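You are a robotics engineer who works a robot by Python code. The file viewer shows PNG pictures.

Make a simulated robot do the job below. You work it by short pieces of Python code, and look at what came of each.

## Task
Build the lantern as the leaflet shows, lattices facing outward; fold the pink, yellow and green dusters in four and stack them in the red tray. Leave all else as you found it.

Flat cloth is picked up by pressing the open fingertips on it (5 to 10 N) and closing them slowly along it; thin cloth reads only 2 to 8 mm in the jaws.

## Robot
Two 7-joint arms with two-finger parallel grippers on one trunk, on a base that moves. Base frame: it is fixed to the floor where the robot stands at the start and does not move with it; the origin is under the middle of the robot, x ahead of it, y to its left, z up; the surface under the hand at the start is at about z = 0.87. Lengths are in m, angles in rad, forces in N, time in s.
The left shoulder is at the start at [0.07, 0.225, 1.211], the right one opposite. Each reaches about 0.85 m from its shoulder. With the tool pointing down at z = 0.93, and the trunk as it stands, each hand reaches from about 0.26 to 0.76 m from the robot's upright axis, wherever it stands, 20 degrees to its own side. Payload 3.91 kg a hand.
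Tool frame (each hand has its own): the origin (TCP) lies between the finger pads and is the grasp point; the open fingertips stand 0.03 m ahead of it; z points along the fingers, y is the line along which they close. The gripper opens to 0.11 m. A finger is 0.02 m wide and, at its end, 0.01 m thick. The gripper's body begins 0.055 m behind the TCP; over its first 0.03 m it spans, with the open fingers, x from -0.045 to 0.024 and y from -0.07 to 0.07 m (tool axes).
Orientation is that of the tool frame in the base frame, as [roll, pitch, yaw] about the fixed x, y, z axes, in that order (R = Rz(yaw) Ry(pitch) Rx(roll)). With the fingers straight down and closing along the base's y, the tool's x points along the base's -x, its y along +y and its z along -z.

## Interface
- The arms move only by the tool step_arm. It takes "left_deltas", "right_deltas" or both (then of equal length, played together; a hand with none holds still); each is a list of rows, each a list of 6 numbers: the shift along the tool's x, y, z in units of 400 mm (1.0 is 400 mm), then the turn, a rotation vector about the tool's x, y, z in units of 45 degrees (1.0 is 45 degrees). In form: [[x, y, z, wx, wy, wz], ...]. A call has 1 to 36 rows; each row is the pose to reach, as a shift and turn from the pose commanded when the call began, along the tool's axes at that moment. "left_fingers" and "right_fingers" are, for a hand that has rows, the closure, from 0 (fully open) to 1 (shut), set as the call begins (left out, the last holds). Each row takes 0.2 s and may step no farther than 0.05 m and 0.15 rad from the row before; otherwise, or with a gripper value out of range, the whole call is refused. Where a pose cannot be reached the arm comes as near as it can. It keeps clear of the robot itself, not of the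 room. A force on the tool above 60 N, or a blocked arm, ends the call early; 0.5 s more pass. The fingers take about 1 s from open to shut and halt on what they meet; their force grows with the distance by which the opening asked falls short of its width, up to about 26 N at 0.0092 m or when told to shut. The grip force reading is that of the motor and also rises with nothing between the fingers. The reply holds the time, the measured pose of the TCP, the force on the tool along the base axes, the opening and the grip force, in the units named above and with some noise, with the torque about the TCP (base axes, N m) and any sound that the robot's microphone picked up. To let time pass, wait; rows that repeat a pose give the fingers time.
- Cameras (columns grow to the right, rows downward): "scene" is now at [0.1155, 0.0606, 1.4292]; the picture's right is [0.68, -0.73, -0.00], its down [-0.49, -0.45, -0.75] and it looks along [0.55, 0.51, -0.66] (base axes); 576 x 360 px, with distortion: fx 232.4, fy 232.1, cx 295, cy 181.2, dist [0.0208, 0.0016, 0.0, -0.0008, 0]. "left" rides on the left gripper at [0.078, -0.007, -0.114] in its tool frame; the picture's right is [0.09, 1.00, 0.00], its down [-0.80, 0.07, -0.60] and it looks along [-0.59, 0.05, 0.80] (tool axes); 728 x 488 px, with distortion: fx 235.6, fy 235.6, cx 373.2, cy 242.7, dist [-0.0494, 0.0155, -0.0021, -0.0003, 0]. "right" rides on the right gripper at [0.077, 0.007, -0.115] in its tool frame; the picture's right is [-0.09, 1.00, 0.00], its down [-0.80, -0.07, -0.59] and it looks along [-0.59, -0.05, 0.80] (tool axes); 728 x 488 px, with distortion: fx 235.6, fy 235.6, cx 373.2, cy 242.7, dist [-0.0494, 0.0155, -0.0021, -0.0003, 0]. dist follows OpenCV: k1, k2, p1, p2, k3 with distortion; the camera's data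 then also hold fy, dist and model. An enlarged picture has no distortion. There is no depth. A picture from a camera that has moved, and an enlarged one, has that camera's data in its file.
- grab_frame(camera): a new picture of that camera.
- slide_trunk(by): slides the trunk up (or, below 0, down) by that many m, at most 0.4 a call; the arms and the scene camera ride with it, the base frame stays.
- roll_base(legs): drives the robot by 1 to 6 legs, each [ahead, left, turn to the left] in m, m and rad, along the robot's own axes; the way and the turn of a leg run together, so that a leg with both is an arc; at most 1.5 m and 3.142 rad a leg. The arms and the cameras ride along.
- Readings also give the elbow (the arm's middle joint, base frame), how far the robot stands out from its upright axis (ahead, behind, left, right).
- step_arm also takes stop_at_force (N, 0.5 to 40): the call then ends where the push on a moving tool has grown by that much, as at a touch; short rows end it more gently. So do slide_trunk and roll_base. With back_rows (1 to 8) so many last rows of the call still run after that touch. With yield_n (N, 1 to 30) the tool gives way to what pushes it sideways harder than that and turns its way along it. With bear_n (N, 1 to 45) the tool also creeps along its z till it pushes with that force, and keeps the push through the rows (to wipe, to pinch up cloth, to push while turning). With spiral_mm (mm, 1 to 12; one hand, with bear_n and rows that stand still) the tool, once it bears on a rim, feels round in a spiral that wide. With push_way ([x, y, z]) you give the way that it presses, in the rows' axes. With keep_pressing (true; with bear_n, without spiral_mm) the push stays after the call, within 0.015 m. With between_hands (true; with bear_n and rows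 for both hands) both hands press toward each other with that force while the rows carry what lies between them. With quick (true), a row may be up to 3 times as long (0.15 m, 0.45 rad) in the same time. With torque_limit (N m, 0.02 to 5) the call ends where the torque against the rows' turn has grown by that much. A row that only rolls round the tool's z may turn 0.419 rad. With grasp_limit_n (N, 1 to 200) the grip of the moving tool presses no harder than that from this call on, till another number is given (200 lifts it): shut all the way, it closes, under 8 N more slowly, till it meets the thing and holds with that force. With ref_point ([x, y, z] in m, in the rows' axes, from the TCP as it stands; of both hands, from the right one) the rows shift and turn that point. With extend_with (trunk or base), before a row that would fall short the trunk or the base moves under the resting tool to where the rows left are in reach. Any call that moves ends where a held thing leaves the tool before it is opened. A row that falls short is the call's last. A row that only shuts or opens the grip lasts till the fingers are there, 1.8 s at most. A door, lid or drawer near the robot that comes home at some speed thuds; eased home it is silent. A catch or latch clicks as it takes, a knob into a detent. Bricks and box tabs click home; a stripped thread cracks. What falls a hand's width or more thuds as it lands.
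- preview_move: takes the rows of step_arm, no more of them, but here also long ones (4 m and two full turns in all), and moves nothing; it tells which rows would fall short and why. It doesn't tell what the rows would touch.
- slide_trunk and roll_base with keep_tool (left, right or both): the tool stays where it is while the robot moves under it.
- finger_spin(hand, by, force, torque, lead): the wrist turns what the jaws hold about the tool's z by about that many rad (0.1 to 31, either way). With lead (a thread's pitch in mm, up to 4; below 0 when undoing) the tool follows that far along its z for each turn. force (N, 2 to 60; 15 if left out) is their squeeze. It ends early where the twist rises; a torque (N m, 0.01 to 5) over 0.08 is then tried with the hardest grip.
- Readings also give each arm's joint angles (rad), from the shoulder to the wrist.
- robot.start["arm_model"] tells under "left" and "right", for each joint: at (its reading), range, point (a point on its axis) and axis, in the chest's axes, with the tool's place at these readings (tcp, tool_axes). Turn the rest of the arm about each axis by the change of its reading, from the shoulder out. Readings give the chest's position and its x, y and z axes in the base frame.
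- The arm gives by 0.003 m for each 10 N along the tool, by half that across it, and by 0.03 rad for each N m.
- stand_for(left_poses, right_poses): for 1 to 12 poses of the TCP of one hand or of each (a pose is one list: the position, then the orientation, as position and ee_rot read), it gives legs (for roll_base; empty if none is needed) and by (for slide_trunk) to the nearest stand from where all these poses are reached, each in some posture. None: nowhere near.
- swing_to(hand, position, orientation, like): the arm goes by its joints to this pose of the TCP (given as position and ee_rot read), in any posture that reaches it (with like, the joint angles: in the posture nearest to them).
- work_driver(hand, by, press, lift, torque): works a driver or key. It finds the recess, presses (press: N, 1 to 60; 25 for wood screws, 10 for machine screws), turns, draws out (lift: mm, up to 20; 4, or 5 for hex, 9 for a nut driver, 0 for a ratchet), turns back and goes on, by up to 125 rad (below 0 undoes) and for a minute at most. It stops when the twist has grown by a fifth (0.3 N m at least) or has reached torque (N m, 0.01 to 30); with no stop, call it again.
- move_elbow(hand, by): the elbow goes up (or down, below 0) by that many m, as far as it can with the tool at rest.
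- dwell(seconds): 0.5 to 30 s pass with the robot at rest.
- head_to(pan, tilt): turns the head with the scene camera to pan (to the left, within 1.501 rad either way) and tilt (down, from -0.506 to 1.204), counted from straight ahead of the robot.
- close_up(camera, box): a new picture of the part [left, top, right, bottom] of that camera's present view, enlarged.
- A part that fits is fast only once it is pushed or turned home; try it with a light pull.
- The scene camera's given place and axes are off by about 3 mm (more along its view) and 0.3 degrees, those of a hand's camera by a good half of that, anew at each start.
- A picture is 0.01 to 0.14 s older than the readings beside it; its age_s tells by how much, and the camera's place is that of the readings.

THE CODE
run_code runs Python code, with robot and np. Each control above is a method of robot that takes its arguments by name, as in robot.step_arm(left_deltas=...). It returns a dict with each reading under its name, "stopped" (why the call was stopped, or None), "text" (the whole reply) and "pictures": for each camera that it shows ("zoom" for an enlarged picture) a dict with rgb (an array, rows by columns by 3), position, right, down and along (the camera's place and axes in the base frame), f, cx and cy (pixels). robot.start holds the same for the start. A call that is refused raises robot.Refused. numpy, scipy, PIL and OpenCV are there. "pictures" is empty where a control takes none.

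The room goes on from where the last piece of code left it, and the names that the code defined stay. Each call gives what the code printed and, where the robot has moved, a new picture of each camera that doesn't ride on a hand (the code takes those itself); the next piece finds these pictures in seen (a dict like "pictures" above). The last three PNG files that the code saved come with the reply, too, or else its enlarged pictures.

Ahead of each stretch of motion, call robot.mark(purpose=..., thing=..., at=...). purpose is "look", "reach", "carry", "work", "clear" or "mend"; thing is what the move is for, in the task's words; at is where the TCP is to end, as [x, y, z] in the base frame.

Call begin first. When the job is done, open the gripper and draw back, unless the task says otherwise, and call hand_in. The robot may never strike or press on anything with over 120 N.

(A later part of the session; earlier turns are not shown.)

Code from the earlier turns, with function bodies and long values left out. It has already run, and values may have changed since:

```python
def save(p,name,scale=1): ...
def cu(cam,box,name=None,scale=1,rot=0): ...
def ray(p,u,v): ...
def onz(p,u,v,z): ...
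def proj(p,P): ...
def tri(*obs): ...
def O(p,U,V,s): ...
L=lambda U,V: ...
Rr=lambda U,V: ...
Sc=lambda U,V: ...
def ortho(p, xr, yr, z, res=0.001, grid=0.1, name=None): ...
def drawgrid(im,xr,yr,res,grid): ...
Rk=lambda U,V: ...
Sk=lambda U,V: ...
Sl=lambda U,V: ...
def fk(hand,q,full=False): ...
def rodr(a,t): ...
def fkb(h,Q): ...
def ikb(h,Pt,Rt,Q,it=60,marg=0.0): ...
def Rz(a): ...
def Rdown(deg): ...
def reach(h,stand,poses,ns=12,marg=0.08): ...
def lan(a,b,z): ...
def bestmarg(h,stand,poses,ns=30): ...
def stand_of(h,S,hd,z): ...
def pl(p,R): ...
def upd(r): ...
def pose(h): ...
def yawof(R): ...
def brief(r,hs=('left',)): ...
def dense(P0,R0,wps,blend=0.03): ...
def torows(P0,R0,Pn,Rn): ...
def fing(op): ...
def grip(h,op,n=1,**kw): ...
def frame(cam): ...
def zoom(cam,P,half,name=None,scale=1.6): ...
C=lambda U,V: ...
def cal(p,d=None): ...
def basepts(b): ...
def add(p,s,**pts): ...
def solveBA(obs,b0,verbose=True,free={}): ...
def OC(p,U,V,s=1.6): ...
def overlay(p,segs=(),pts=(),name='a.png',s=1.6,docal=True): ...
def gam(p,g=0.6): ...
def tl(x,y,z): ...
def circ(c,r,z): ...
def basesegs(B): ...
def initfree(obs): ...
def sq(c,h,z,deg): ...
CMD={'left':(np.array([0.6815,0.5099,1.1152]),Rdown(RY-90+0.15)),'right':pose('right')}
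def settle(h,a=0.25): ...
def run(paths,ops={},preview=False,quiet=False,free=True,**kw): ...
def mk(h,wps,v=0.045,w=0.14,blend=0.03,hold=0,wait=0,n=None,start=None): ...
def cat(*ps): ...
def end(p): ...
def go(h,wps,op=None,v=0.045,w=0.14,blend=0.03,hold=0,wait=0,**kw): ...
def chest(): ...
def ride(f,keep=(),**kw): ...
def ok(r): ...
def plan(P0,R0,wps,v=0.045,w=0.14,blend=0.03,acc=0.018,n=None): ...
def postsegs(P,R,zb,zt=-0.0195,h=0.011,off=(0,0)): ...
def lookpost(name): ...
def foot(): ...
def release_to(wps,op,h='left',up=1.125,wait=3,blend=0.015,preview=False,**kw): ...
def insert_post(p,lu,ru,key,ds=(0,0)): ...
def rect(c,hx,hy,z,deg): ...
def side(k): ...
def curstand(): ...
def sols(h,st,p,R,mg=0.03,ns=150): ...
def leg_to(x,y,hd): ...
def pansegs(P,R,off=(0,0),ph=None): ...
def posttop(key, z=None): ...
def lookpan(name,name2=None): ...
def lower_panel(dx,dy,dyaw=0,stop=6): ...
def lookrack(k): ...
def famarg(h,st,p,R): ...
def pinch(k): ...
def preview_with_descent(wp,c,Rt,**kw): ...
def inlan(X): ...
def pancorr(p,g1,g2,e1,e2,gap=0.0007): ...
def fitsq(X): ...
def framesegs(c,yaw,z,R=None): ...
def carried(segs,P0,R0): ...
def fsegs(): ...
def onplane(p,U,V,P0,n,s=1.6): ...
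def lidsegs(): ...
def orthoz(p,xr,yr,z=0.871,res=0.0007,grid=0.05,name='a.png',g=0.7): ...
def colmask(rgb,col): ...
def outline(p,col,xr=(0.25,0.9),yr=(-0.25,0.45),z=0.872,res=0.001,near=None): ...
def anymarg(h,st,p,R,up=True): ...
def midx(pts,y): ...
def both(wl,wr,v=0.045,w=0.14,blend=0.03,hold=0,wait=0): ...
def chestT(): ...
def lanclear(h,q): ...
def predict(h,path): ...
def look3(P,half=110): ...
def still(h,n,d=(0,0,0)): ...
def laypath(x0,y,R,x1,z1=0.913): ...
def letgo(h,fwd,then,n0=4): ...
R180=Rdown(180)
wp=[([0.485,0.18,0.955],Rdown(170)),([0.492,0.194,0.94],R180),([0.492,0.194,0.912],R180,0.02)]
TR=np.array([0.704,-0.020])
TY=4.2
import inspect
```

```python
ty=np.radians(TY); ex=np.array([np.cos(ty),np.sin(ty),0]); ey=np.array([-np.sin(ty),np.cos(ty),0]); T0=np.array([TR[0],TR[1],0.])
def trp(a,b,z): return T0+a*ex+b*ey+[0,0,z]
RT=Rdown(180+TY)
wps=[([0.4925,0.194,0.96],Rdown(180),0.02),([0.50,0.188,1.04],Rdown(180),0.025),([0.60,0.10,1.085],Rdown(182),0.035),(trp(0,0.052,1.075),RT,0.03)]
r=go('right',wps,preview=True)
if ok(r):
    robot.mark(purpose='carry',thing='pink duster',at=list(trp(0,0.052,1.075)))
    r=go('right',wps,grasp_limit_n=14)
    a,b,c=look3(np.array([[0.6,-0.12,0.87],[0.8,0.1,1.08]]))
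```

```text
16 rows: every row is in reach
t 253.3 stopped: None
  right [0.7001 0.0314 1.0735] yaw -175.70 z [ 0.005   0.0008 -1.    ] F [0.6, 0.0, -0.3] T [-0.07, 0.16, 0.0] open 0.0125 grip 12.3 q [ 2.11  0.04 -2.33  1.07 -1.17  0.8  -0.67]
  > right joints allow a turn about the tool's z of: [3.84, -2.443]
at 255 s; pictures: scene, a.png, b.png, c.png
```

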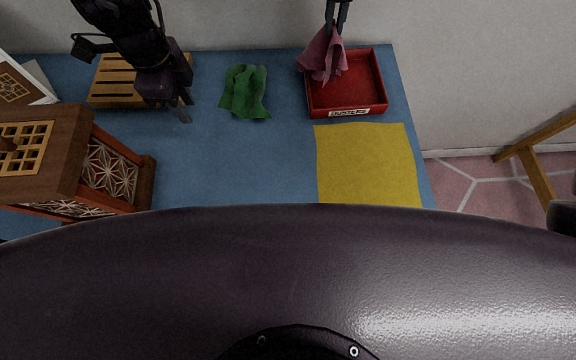

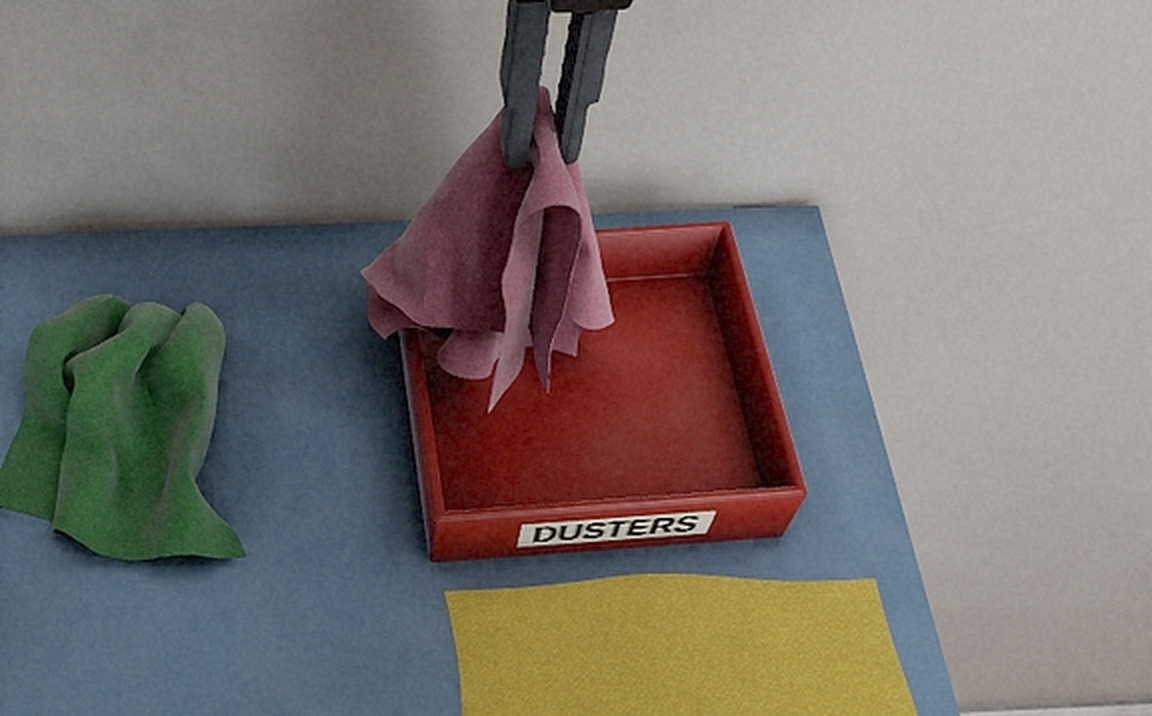

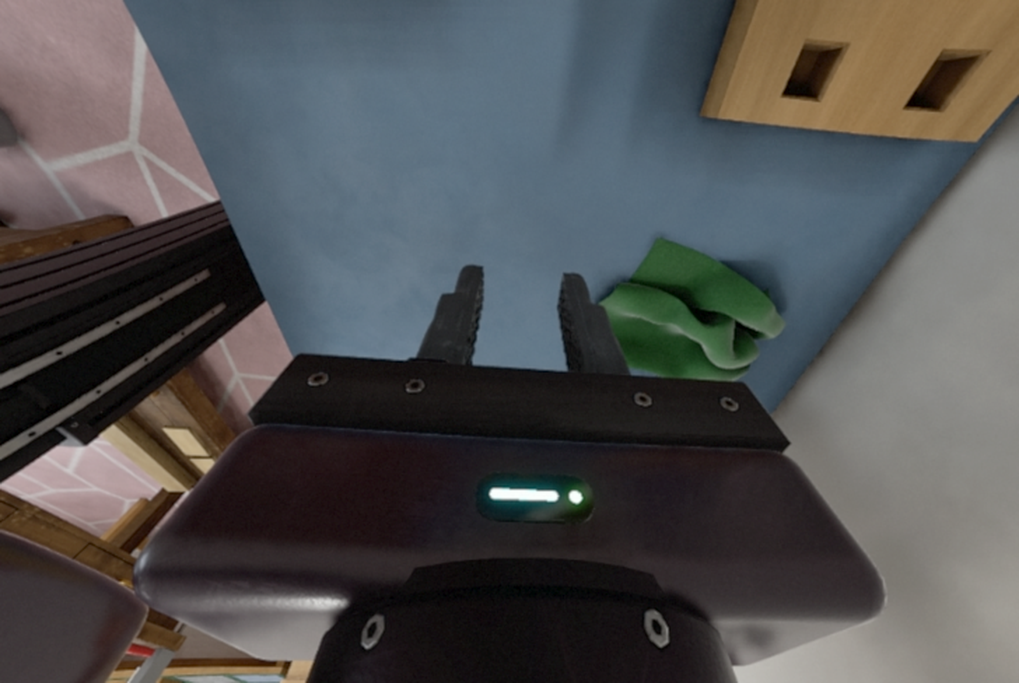

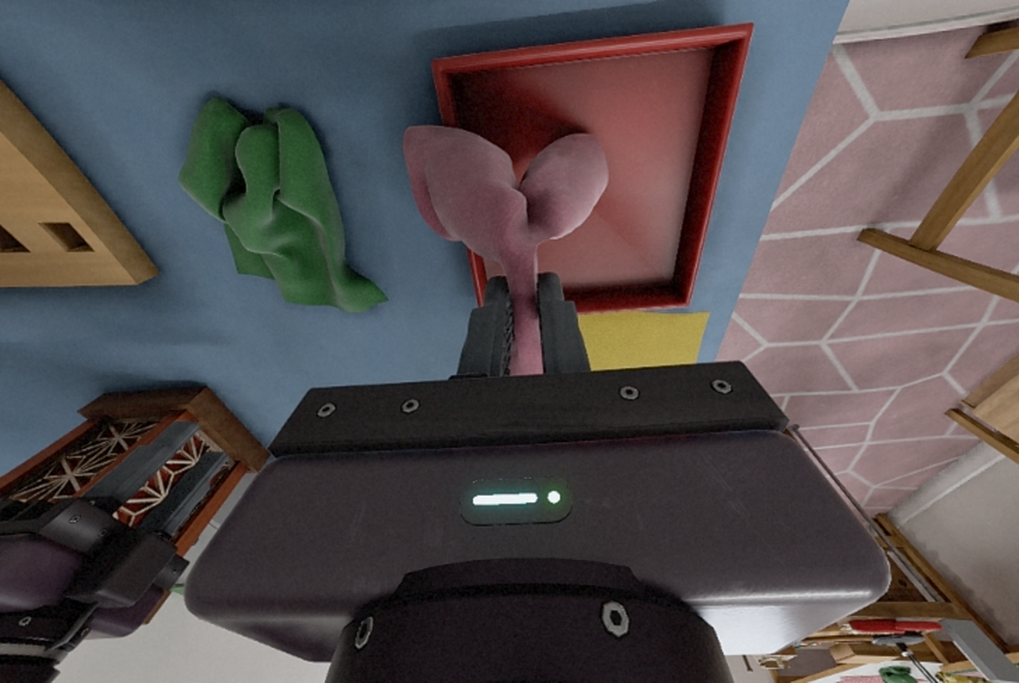

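```python
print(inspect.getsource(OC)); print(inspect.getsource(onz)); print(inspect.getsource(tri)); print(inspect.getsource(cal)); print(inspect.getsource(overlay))
pa=cal(a)
def ray(p,u,v):
    q=onz(p,[u,v],0.87); q=np.array(q).ravel(); o=np.array(p['position']); d=q-o; return o,d/np.linalg.norm(d)
for uv in [(490,412),(548,392),(362,272),(385,338),(612,325),(575,354),(440,365),(515,165),(572,162),(548,208)]:
    o,d=ray(pa,uv[0]/2,uv[1]/2)
    print(uv,[np.round(o+d*(x-o[0])/d[0],3).tolist() for x in (0.66,0.70,0.74)])
```

```text
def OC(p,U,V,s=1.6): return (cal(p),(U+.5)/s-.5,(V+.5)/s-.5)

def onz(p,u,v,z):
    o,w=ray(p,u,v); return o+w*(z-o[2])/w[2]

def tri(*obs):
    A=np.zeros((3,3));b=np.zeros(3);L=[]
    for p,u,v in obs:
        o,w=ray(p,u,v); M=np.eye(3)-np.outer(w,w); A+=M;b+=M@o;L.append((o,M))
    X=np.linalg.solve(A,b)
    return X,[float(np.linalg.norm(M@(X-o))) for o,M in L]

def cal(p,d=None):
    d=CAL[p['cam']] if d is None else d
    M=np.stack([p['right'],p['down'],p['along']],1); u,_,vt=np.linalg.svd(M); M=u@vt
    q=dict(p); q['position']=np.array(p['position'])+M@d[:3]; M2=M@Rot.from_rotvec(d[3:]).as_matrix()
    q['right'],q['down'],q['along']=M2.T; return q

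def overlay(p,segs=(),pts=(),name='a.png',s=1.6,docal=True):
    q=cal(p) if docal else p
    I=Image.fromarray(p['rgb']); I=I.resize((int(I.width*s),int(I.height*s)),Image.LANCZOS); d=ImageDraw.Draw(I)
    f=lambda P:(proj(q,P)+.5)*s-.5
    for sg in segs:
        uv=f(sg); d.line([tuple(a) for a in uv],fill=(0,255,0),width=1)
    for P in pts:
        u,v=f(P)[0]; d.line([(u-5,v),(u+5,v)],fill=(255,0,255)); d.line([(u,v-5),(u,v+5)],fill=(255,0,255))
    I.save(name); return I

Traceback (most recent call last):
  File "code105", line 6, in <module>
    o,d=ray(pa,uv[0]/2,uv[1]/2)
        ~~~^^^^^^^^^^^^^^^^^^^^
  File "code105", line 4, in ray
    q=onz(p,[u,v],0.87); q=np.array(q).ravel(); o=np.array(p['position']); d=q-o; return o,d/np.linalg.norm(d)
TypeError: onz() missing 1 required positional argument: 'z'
at 255 s; pictures: none, as the robot has not moved
```

```python
def ray(p,u,v):
    xd=(u-p['cx'])/p['f']; yd=(v-p['cy'])/p.get('fy',p['f']); x,y=xd,yd
    d=p.get('dist',None)
    if d is not None:
        k1,k2,p1,p2,k3=d
        for _ in range(30):
            r2=x*x+y*y; s=1+k1*r2+k2*r2**2+k3*r2**3
            x,y=(xd-(2*p1*x*y+p2*(r2+2*x*x)))/s,(yd-(p1*(r2+2*y*y)+2*p2*x*y))/s
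    w=np.array(p['right'])*x+np.array(p['down'])*y+np.array(p['along'])
    return np.array(p['position'],float),w/np.linalg.norm(w)
q=cal(c); print(proj(q,onz(q,100,60,0.87)))
for uv in [(490,412),(548,392),(362,272),(385,338),(612,325),(575,354),(440,365),(515,165),(572,162),(548,208)]:
    o,d=ray(*OC(a,uv[0],uv[1],2))
    print(uv,[np.round(o+d*(x-o[0])/d[0],3).tolist() for x in (0.66,0.70,0.74)])
print(tri(OC(a,362,272,2),OC(c,405,130,1.4)),tri(OC(a,612,325,2),OC(c,607,165,1.4)))
```

```text
[[100.  60.]]
(490, 412) [[0.66, 0.043, 0.916], [0.7, 0.036, 0.873], [0.74, 0.029, 0.83]]
(548, 392) [[0.66, 0.013, 0.931], [0.7, 0.003, 0.889], [0.74, -0.006, 0.847]]
(362, 272) [[0.66, 0.115, 1.009], [0.7, 0.115, 0.974], [0.74, 0.114, 0.939]]
(385, 338) [[0.66, 0.103, 0.969], [0.7, 0.102, 0.93], [0.74, 0.1, 0.892]]
(612, 325) [[0.66, -0.013, 0.976], [0.7, -0.025, 0.939], [0.74, -0.036, 0.901]]
(575, 354) [[0.66, 0.003, 0.958], [0.7, -0.008, 0.918], [0.74, -0.018, 0.879]]
(440, 365) [[0.66, 0.073, 0.951], [0.7, 0.069, 0.91], [0.74, 0.065, 0.87]]
(515, 165) [[0.66, 0.048, 1.064], [0.7, 0.042, 1.034], [0.74, 0.036, 1.003]]
(572, 162) [[0.66, 0.024, 1.065], [0.7, 0.015, 1.035], [0.74, 0.006, 1.005]]
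(548, 208) [[0.66, 0.031, 1.043], [0.7, 0.023, 1.011], [0.74, 0.015, 0.979]]
(array([0.7639, 0.1139, 0.9182]), [8.990970119083109e-05, 8.990970119074996e-05]) (array([ 0.7376, -0.0354,  0.9029]), [0.0002499448416430355, 0.00024994484164305586])
at 255 s; pictures: none, as the robot has not moved
```

```python
wps=[(trp(0,0.088,1.03),RT,0.025),(trp(0,0.08,1.008),RT,0.02),(trp(0,0.05,0.992),RT,0.02),(trp(0,0.01,0.972),RT,0.02),(trp(0,-0.039,0.926),RT,0.02),(trp(0,-0.045,0.921),RT,0.012)]
r=go('right',wps,preview=True,blend=0.015)
if ok(r):
    robot.mark(purpose='work',thing='pink duster',at=list(trp(0,-0.045,0.921)))
    r=go('right',wps,blend=0.015,grasp_limit_n=14)
    a,b,c=look3(np.array([[0.6,-0.12,0.87],[0.8,0.1,0.95]]),70)
```

```text
13 rows: every row is in reach
t 258.2 stopped: None
  right [ 0.7068 -0.0649  0.9191] yaw -175.82 z [ 0.002   0.0006 -1.    ] F [-0.2, -0.7, 0.1] T [0.11, 0.04, 0.15] open 0.0125 grip 12.4 q [ 1.75  0.3  -2.19  1.04 -1.15  0.43 -0.86]
  > right joints allow a turn about the tool's z of: [4.014, -2.269]
at 258 s; pictures: scene, a.png, b.png, c.png
```

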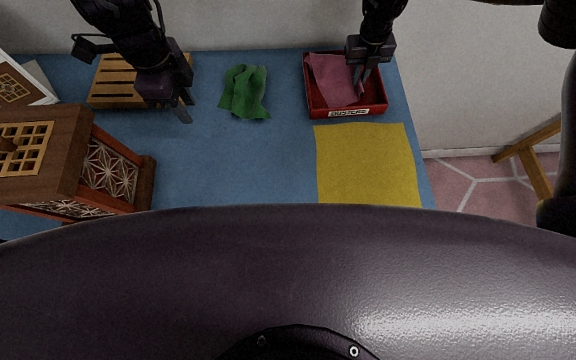

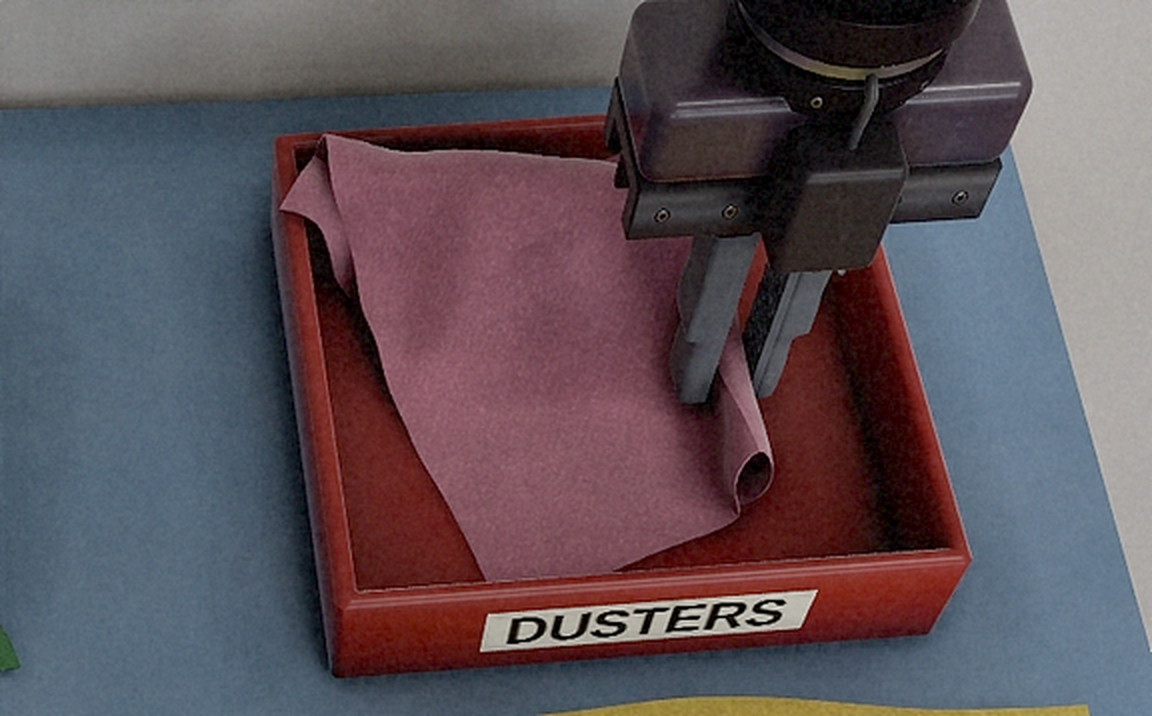

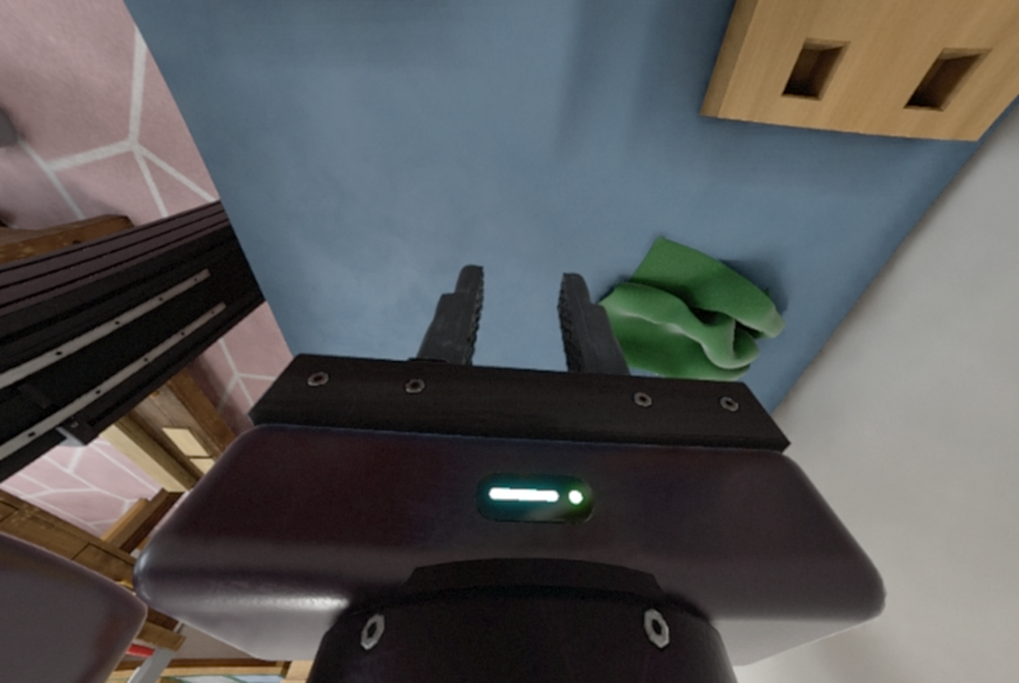

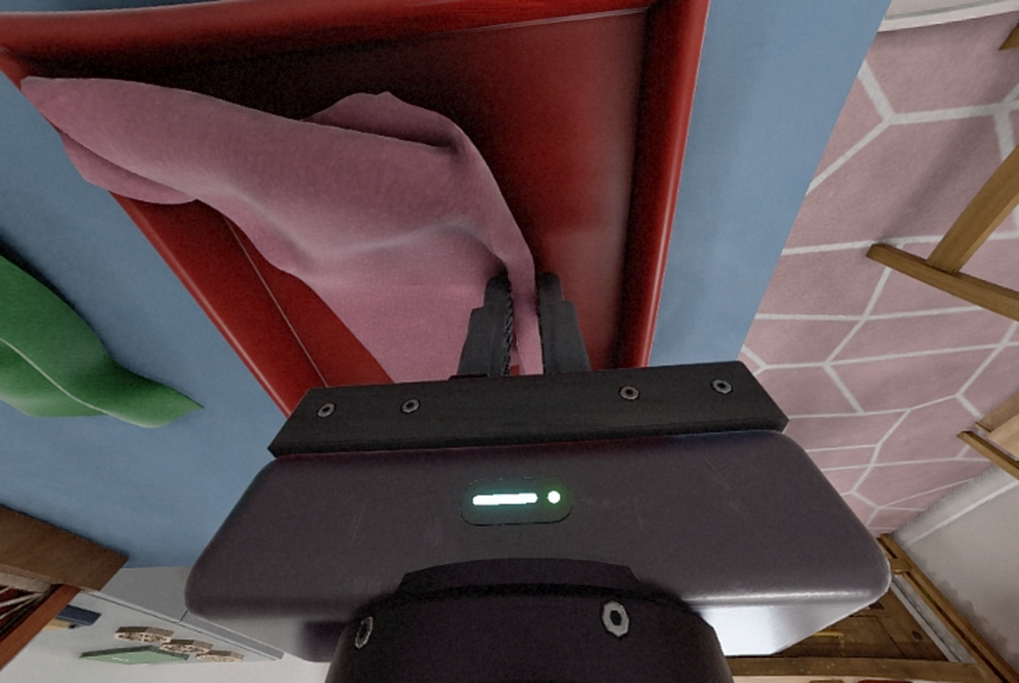

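```python
for s_,c_ in [((327,135),(22,80)),((280,208),(80,178))]:
    X,e=tri(OC(a,*s_,2),OC(c,*c_,1.4)); print(X,e,'local',(X-T0)@ex,(X-T0)@ey)
for uv in [(485,580),(400,400),(355,285),(620,570),(740,515),(755,460),(615,160),(695,403),(768,397)]:
    for z in (0.878,0.895):
        X=onz(*OC(a,*uv,2),z); print(uv,z,np.round([(X-T0)@ex,(X-T0)@ey],3),end=' | ')
    print()
for uv in [(385,93),(310,118),(455,125),(650,8)]:
    for z in (0.876,0.895):
        X=onz(*OC(c,*uv,1.4),z); print(uv,z,np.round([(X-T0)@ex,(X-T0)@ey],3),end=' | ')
    print()
p=cu('right',[0,0,400,268],'b.png',1.6)
p=zoom('scene',np.array([[0.62,-0.10,0.87],[0.8,0.09,0.92]]),45,'a.png',2)
```

```text
[0.7897 0.0747 0.9177] [0.0010799609684728516, 0.0010799609684727695] local 0.09238525499935145 0.08819843475491015
[0.7645 0.0918 0.9094] [0.0011646542318237026, 0.0011646542318238208] local 0.06851368945515175 0.10709158734472363
(485, 580) 0.878 [-0.074  0.048] | (485, 580) 0.895 [-0.087  0.052] | 
(400, 400) 0.878 [0.007 0.068] | (400, 400) 0.895 [-0.009  0.071] | 
(355, 285) 0.878 [0.062 0.078] | (355, 285) 0.895 [0.044 0.081] | 
(620, 570) 0.878 [-0.074  0.001] | (620, 570) 0.895 [-0.087  0.007] | 
(740, 515) 0.878 [-0.054 -0.045] | (740, 515) 0.895 [-0.068 -0.037] | 
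(755, 460) 0.878 [-0.03  -0.054] | (755, 460) 0.895 [-0.045 -0.047] | 
(615, 160) 0.878 [ 0.116 -0.028] | (615, 160) 0.895 [ 0.096 -0.021] | 
(695, 403) 0.878 [-0.003 -0.037] | (695, 403) 0.895 [-0.019 -0.031] | 
(768, 397) 0.878 [-0.003 -0.064] | (768, 397) 0.895 [-0.018 -0.056] | 
(385, 93) 0.876 [0.085 0.002] | (385, 93) 0.895 [ 0.084 -0.004] | 
(310, 118) 0.876 [0.08  0.036] | (310, 118) 0.895 [0.08  0.025] | 
(455, 125) 0.876 [ 0.072 -0.023] | (455, 125) 0.895 [ 0.072 -0.027] | 
(650, 8) 0.876 [ 0.101 -0.099] | (650, 8) 0.895 [ 0.098 -0.093] |
at 258 s; pictures: b.png, a.png
```

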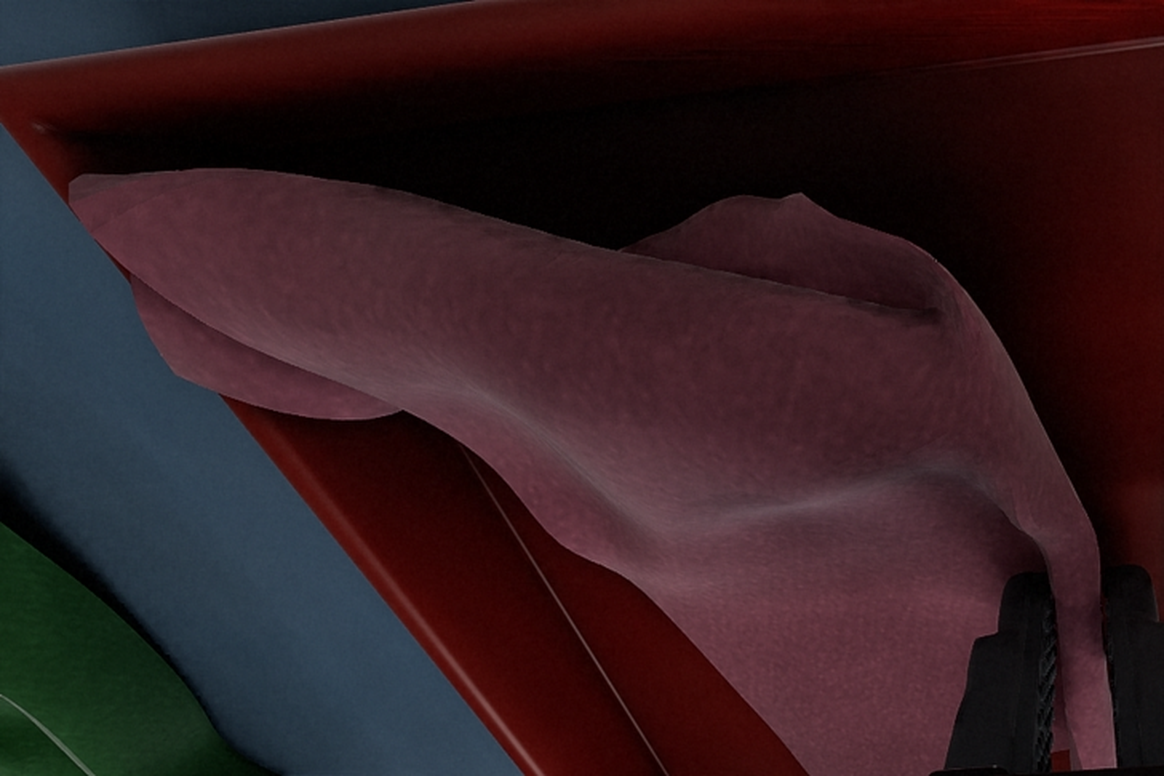

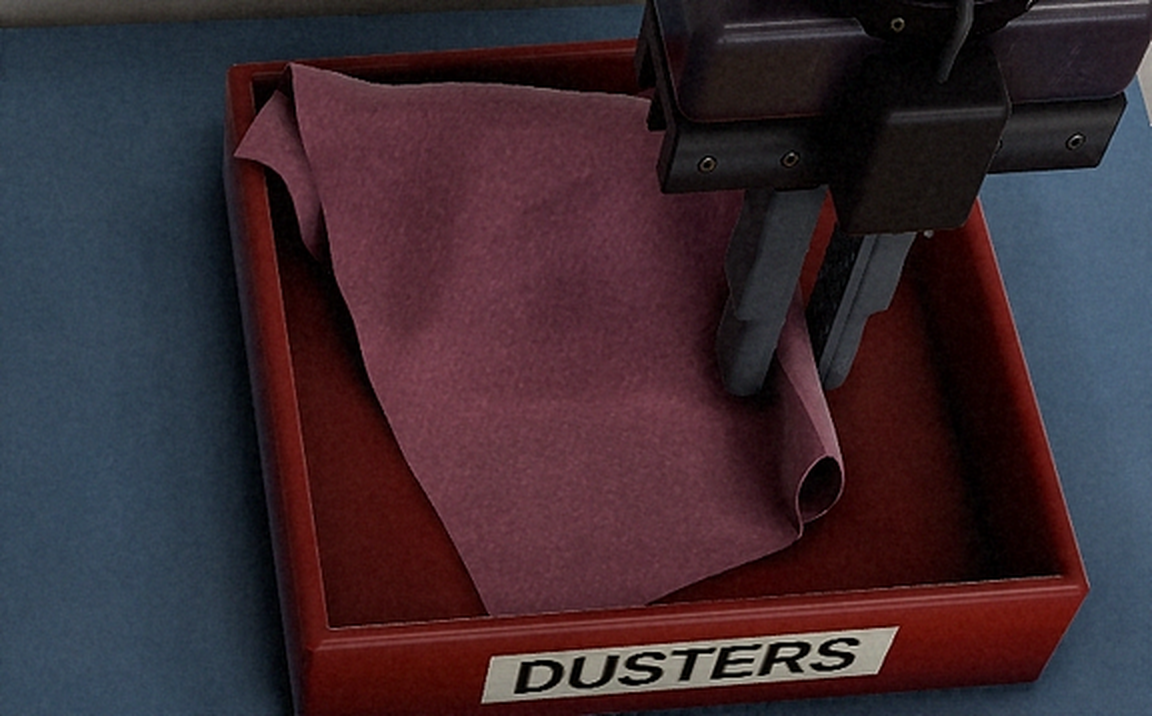

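```python
robot.mark(purpose='work',thing='pink duster',at=list(trp(-0.006,-0.068,0.921)))
r=go('right',[(trp(-0.006,-0.068,0.921),RT,0.008)],grasp_limit_n=14,hold=1)
p=cu('right',[0,0,500,335],'b.png',1.6); save(gam(p,0.7),'b.png',1.6)
a=zoom('scene',np.array([[0.62,-0.10,0.87],[0.8,0.09,0.92]]),45); save(gam(a,0.7),'a.png',2)
```

```text
t 259.3 stopped: None
  right [ 0.702  -0.0885  0.9197] yaw -175.70 z [ 0.002  -0.0003 -1.    ] F [-1.2, -0.1, 0.1] T [-0.04, -0.06, 0.02] open 0.0125 grip 12.0 q [ 1.77  0.36 -2.2   1.09 -1.14  0.41 -0.89]
  > right joints allow a turn about the tool's z of: [4.014, -2.269]
at 260 s; pictures: scene, b.png, a.png
```

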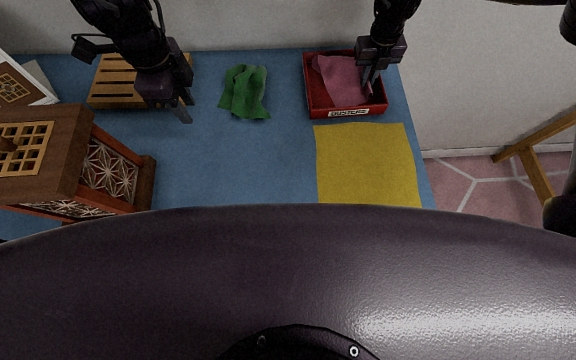

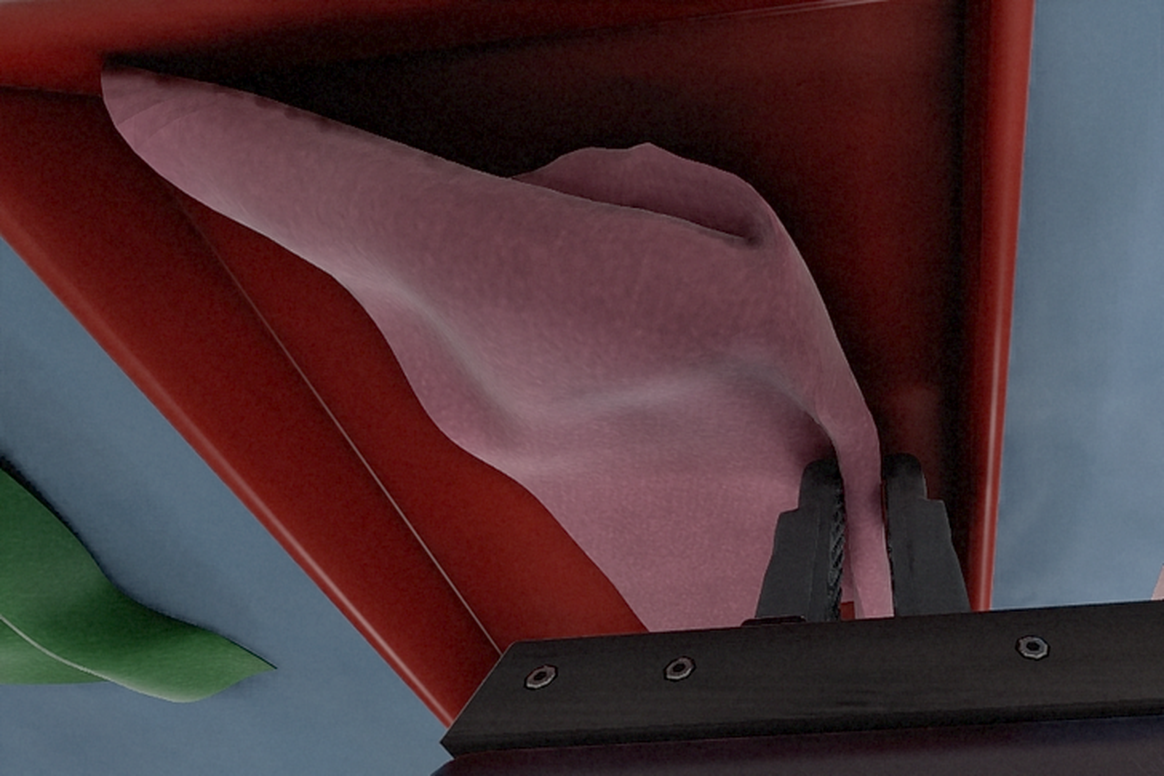

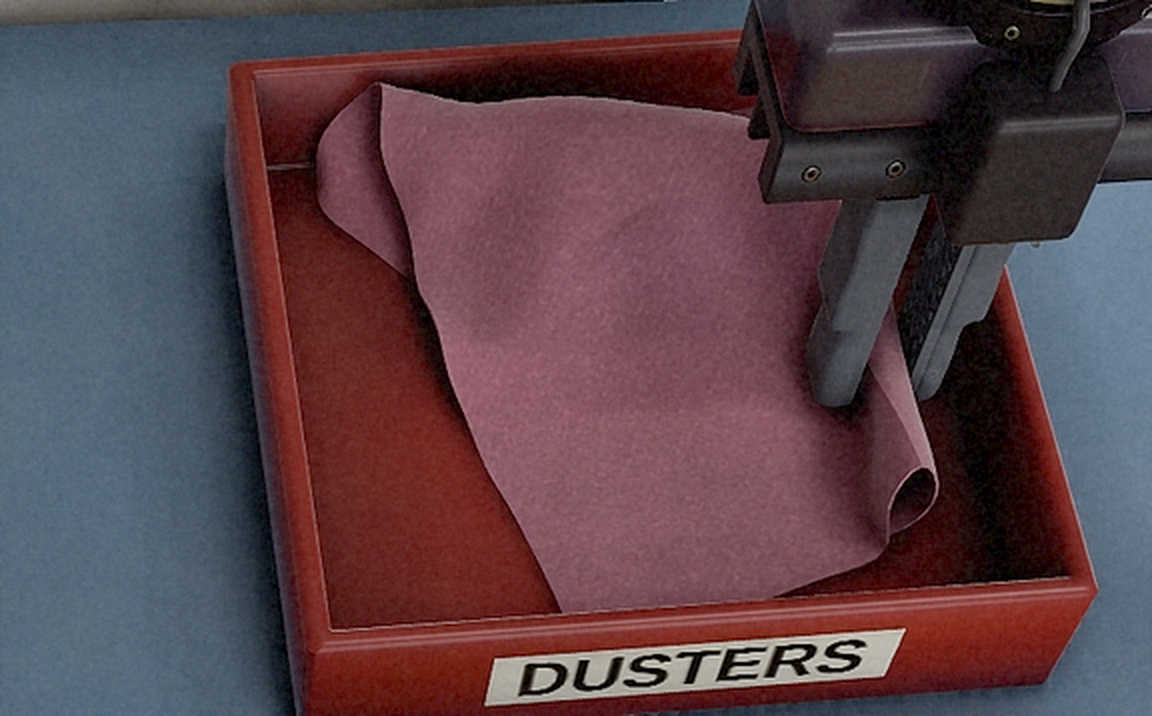

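```python
P,R=CMD['right']
a_=(np.array([P+ey*0.010*t for t in (0.0,0.4,0.9,1.0)]),np.array([R]*4))
path=cat(a_,mk('right',[(P+ey*0.010+[0,0,0.05],R,0.02),(trp(-0.045,-0.04,1.03),RT,0.035)],blend=0.015,start=end(a_)))
robot.mark(purpose='clear',thing='pink duster',at=list(trp(-0.045,-0.04,1.03)))
r=run({'right':path},{'right':0.032},grasp_limit_n=200)
c=frame('right'); save(gam(c,0.7),'b.png',1.4)
a=zoom('scene',np.array([[0.62,-0.10,0.87],[0.8,0.09,0.92]]),45); save(gam(a,0.7),'a.png',2)
_=orthoz(c,(0.58,0.83),(-0.145,0.105),z=0.882,res=0.0003,name='c.png')
```

```text
t 262.6 stopped: None
  right [ 0.662  -0.0628  1.0295] yaw -175.70 z [ 0.0021 -0.0014 -1.    ] F [-1.1, -2.6, -1.0] T [0.24, -0.09, -0.1] open 0.0316 grip 0.0 q [ 2.02  0.44 -2.13  1.37 -1.3   0.46 -0.77]
  > right joints allow a turn about the tool's z of: [3.84, -2.443]
at 263 s; pictures: scene, b.png, a.png, c.png
```

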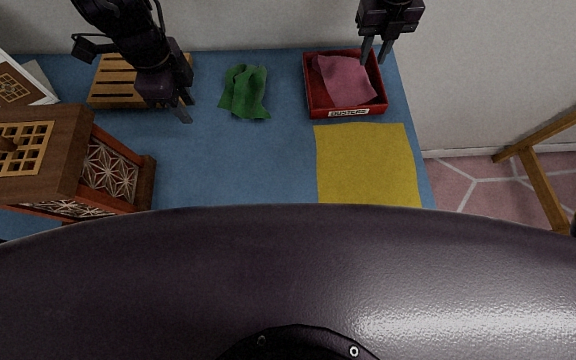

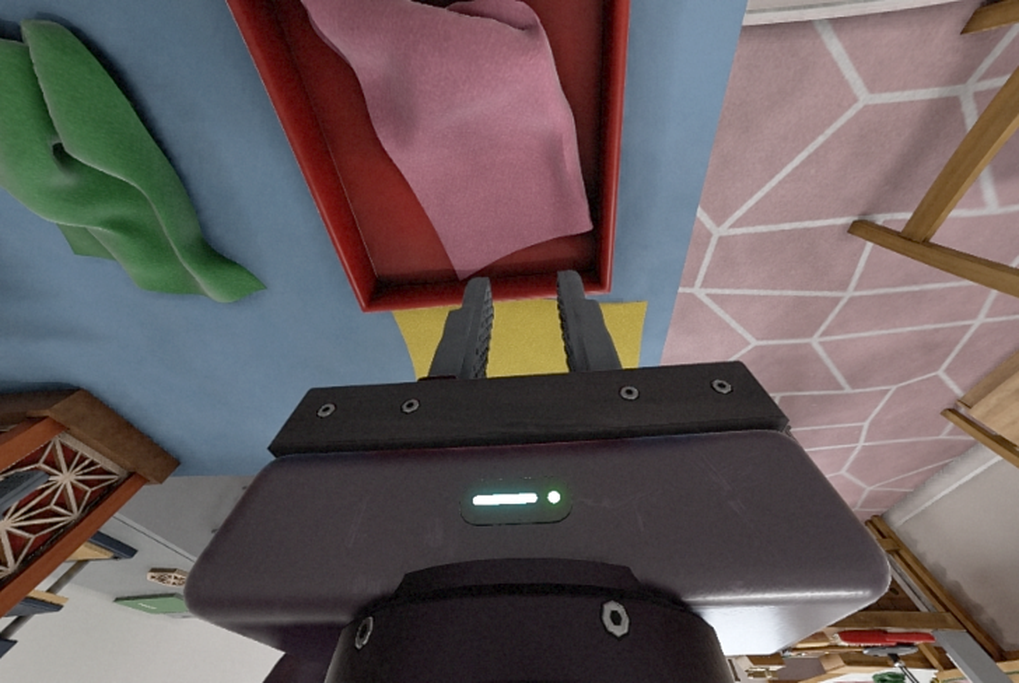

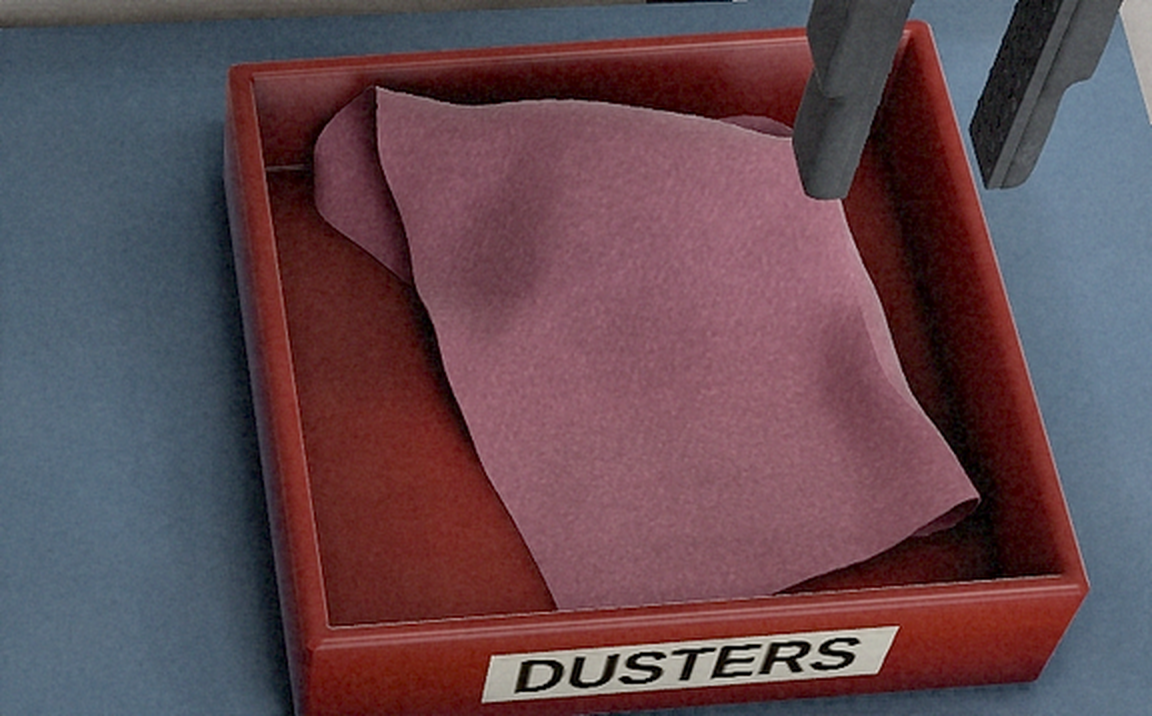

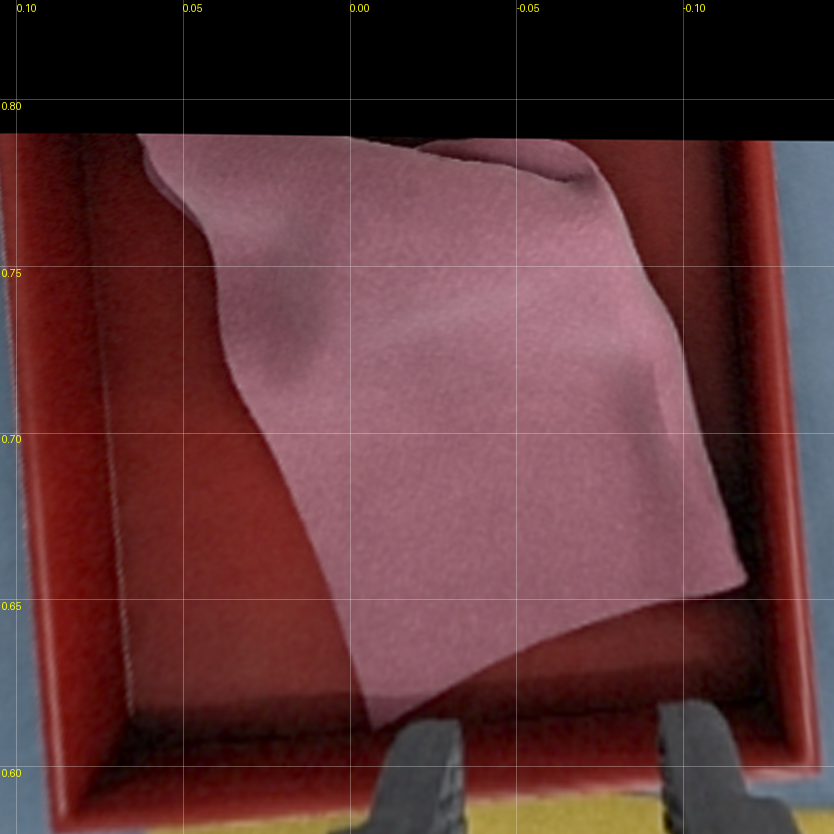

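```python
for uv in [(458,278),(592,232),(440,230),(500,258),(415,195)]:
    X=onz(*OC(c,*uv,1.4),0.878); print(uv,np.round(X,3),np.round([(X-T0)@ex,(X-T0)@ey],3))
for P in [(0.50,0.10,1.27),(0.55,0.10,1.27),(0.5,0.12,1.24)]:
    r=go('right',[(trp(-0.073,0.002,0.92),RT),(trp(-0.073,0.002,1.1),RT),(P,Rdown(150))],preview=True)
```

```text
(458, 278) [ 0.611 -0.005  0.878] [-0.091  0.022]
(592, 232) [ 0.651 -0.12   0.878] [-0.06  -0.096]
(440, 230) [0.654 0.004 0.878] [-0.048  0.028]
(500, 258) [ 0.63  -0.043  0.878] [-0.076 -0.018]
(415, 195) [0.682 0.02  0.878] [-0.019  0.041]
14 rows: every row is in reach
14 rows: every row is in reach
14 rows: every row is in reach
at 263 s; pictures: scene
```

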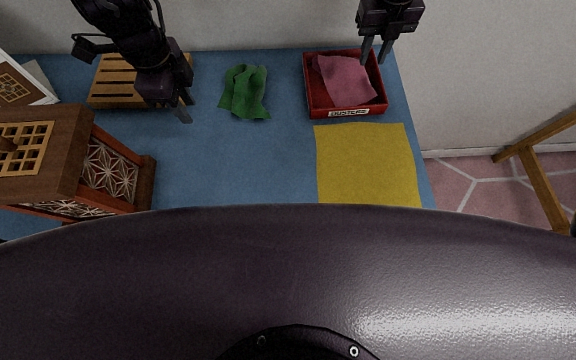

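```python
robot.mark(purpose='mend',thing='pink duster',at=list(trp(-0.073,0.003,0.905)))
r=go('right',[(trp(-0.071,0.0,0.975),RT,0.035),(trp(-0.073,0.003,0.918),RT,0.02)],blend=0.02)
r=run({'right':still('right',7,(0,0,-0.009))},bear_n=7,keep_pressing=True)
c=frame('right'); save(gam(c,0.6),'b.png',1.4)
p=cu('right',[250,100,500,268]); save(gam(p,0.55),'c.png',1.4)
```

```text
t 264.4 stopped: None
  right [ 0.6307 -0.0225  0.9174] yaw -175.70 z [ 0.     -0.0004 -1.    ] F [-0.9, -1.4, 1.8] T [0.03, 0.03, 0.0] open 0.0316 grip 0.0 q [ 1.8   0.41 -2.11  1.46 -1.14  0.26 -0.61]
  > right joints allow a turn about the tool's z of: [3.665, -2.618]
t 266.0 stopped: None
  right [ 0.6305 -0.0226  0.9075] yaw -175.82 z [ 0.0031 -0.0014 -1.    ] F [-1.2, -1.3, 6.8] T [0.04, -0.18, 0.04] open 0.0316 grip 0.1 q [ 1.78  0.41 -2.12  1.45 -1.13  0.24 -0.61]
  > right joints allow a turn about the tool's z of: [3.665, -2.618]
at 266 s; pictures: scene, b.png, c.png
```

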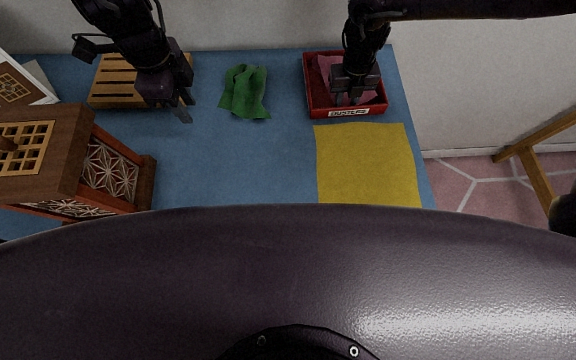

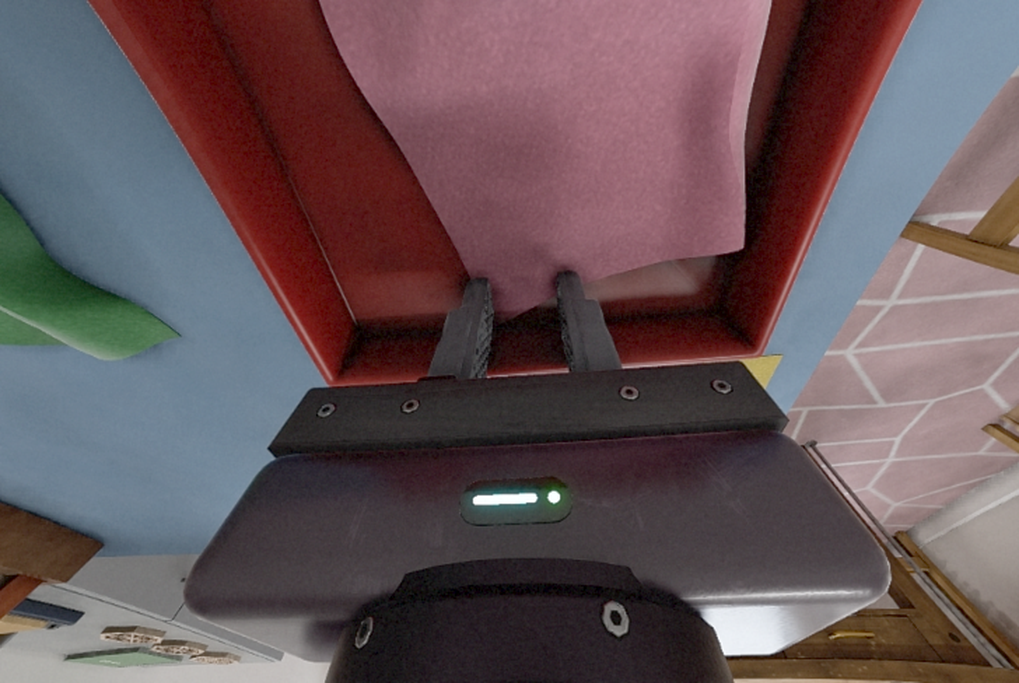

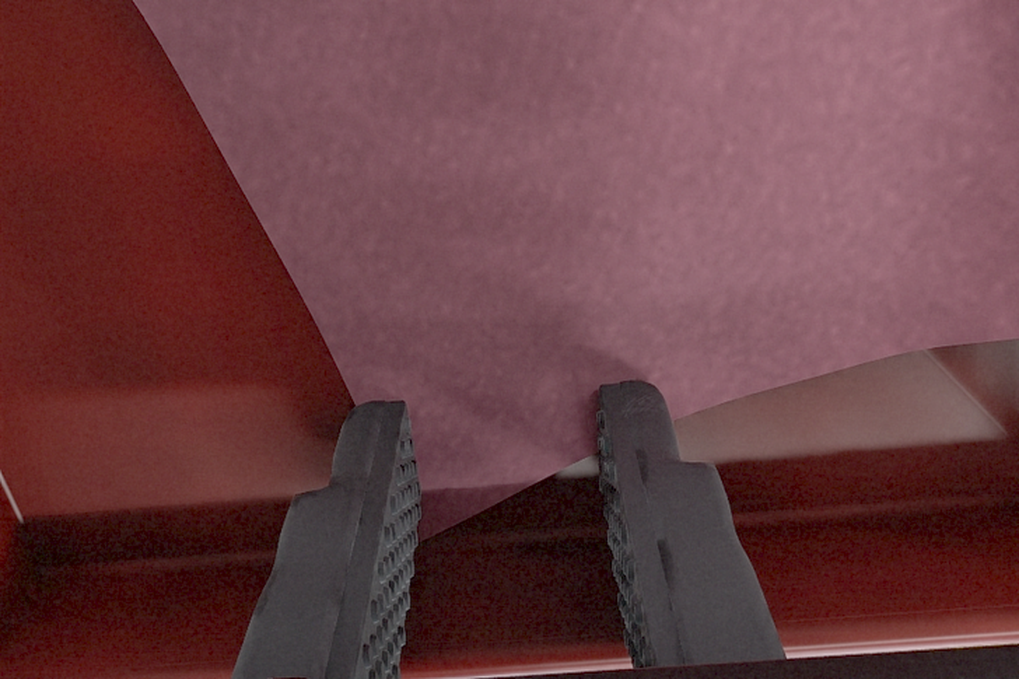

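```python
r=run({'right':still('right',6)},{'right':0.0},bear_n=7,grasp_limit_n=7.5)
c=frame('right'); save(gam(c,0.6),'b.png',1.4)
p=cu('right',[250,100,500,268]); save(gam(p,0.55),'c.png',1.4)
```

```text
t 269.6 stopped: None
  right [ 0.631  -0.0216  0.9076] yaw -175.82 z [ 0.0021 -0.0014 -1.    ] F [1.4, -0.9, 6.8] T [0.05, 0.14, 0.0] open 0.002 grip 12.8 q [ 1.78  0.41 -2.12  1.44 -1.13  0.24 -0.61]
  > right joints allow a turn about the tool's z of: [3.665, -2.618]
at 270 s; pictures: scene, b.png, c.png
```

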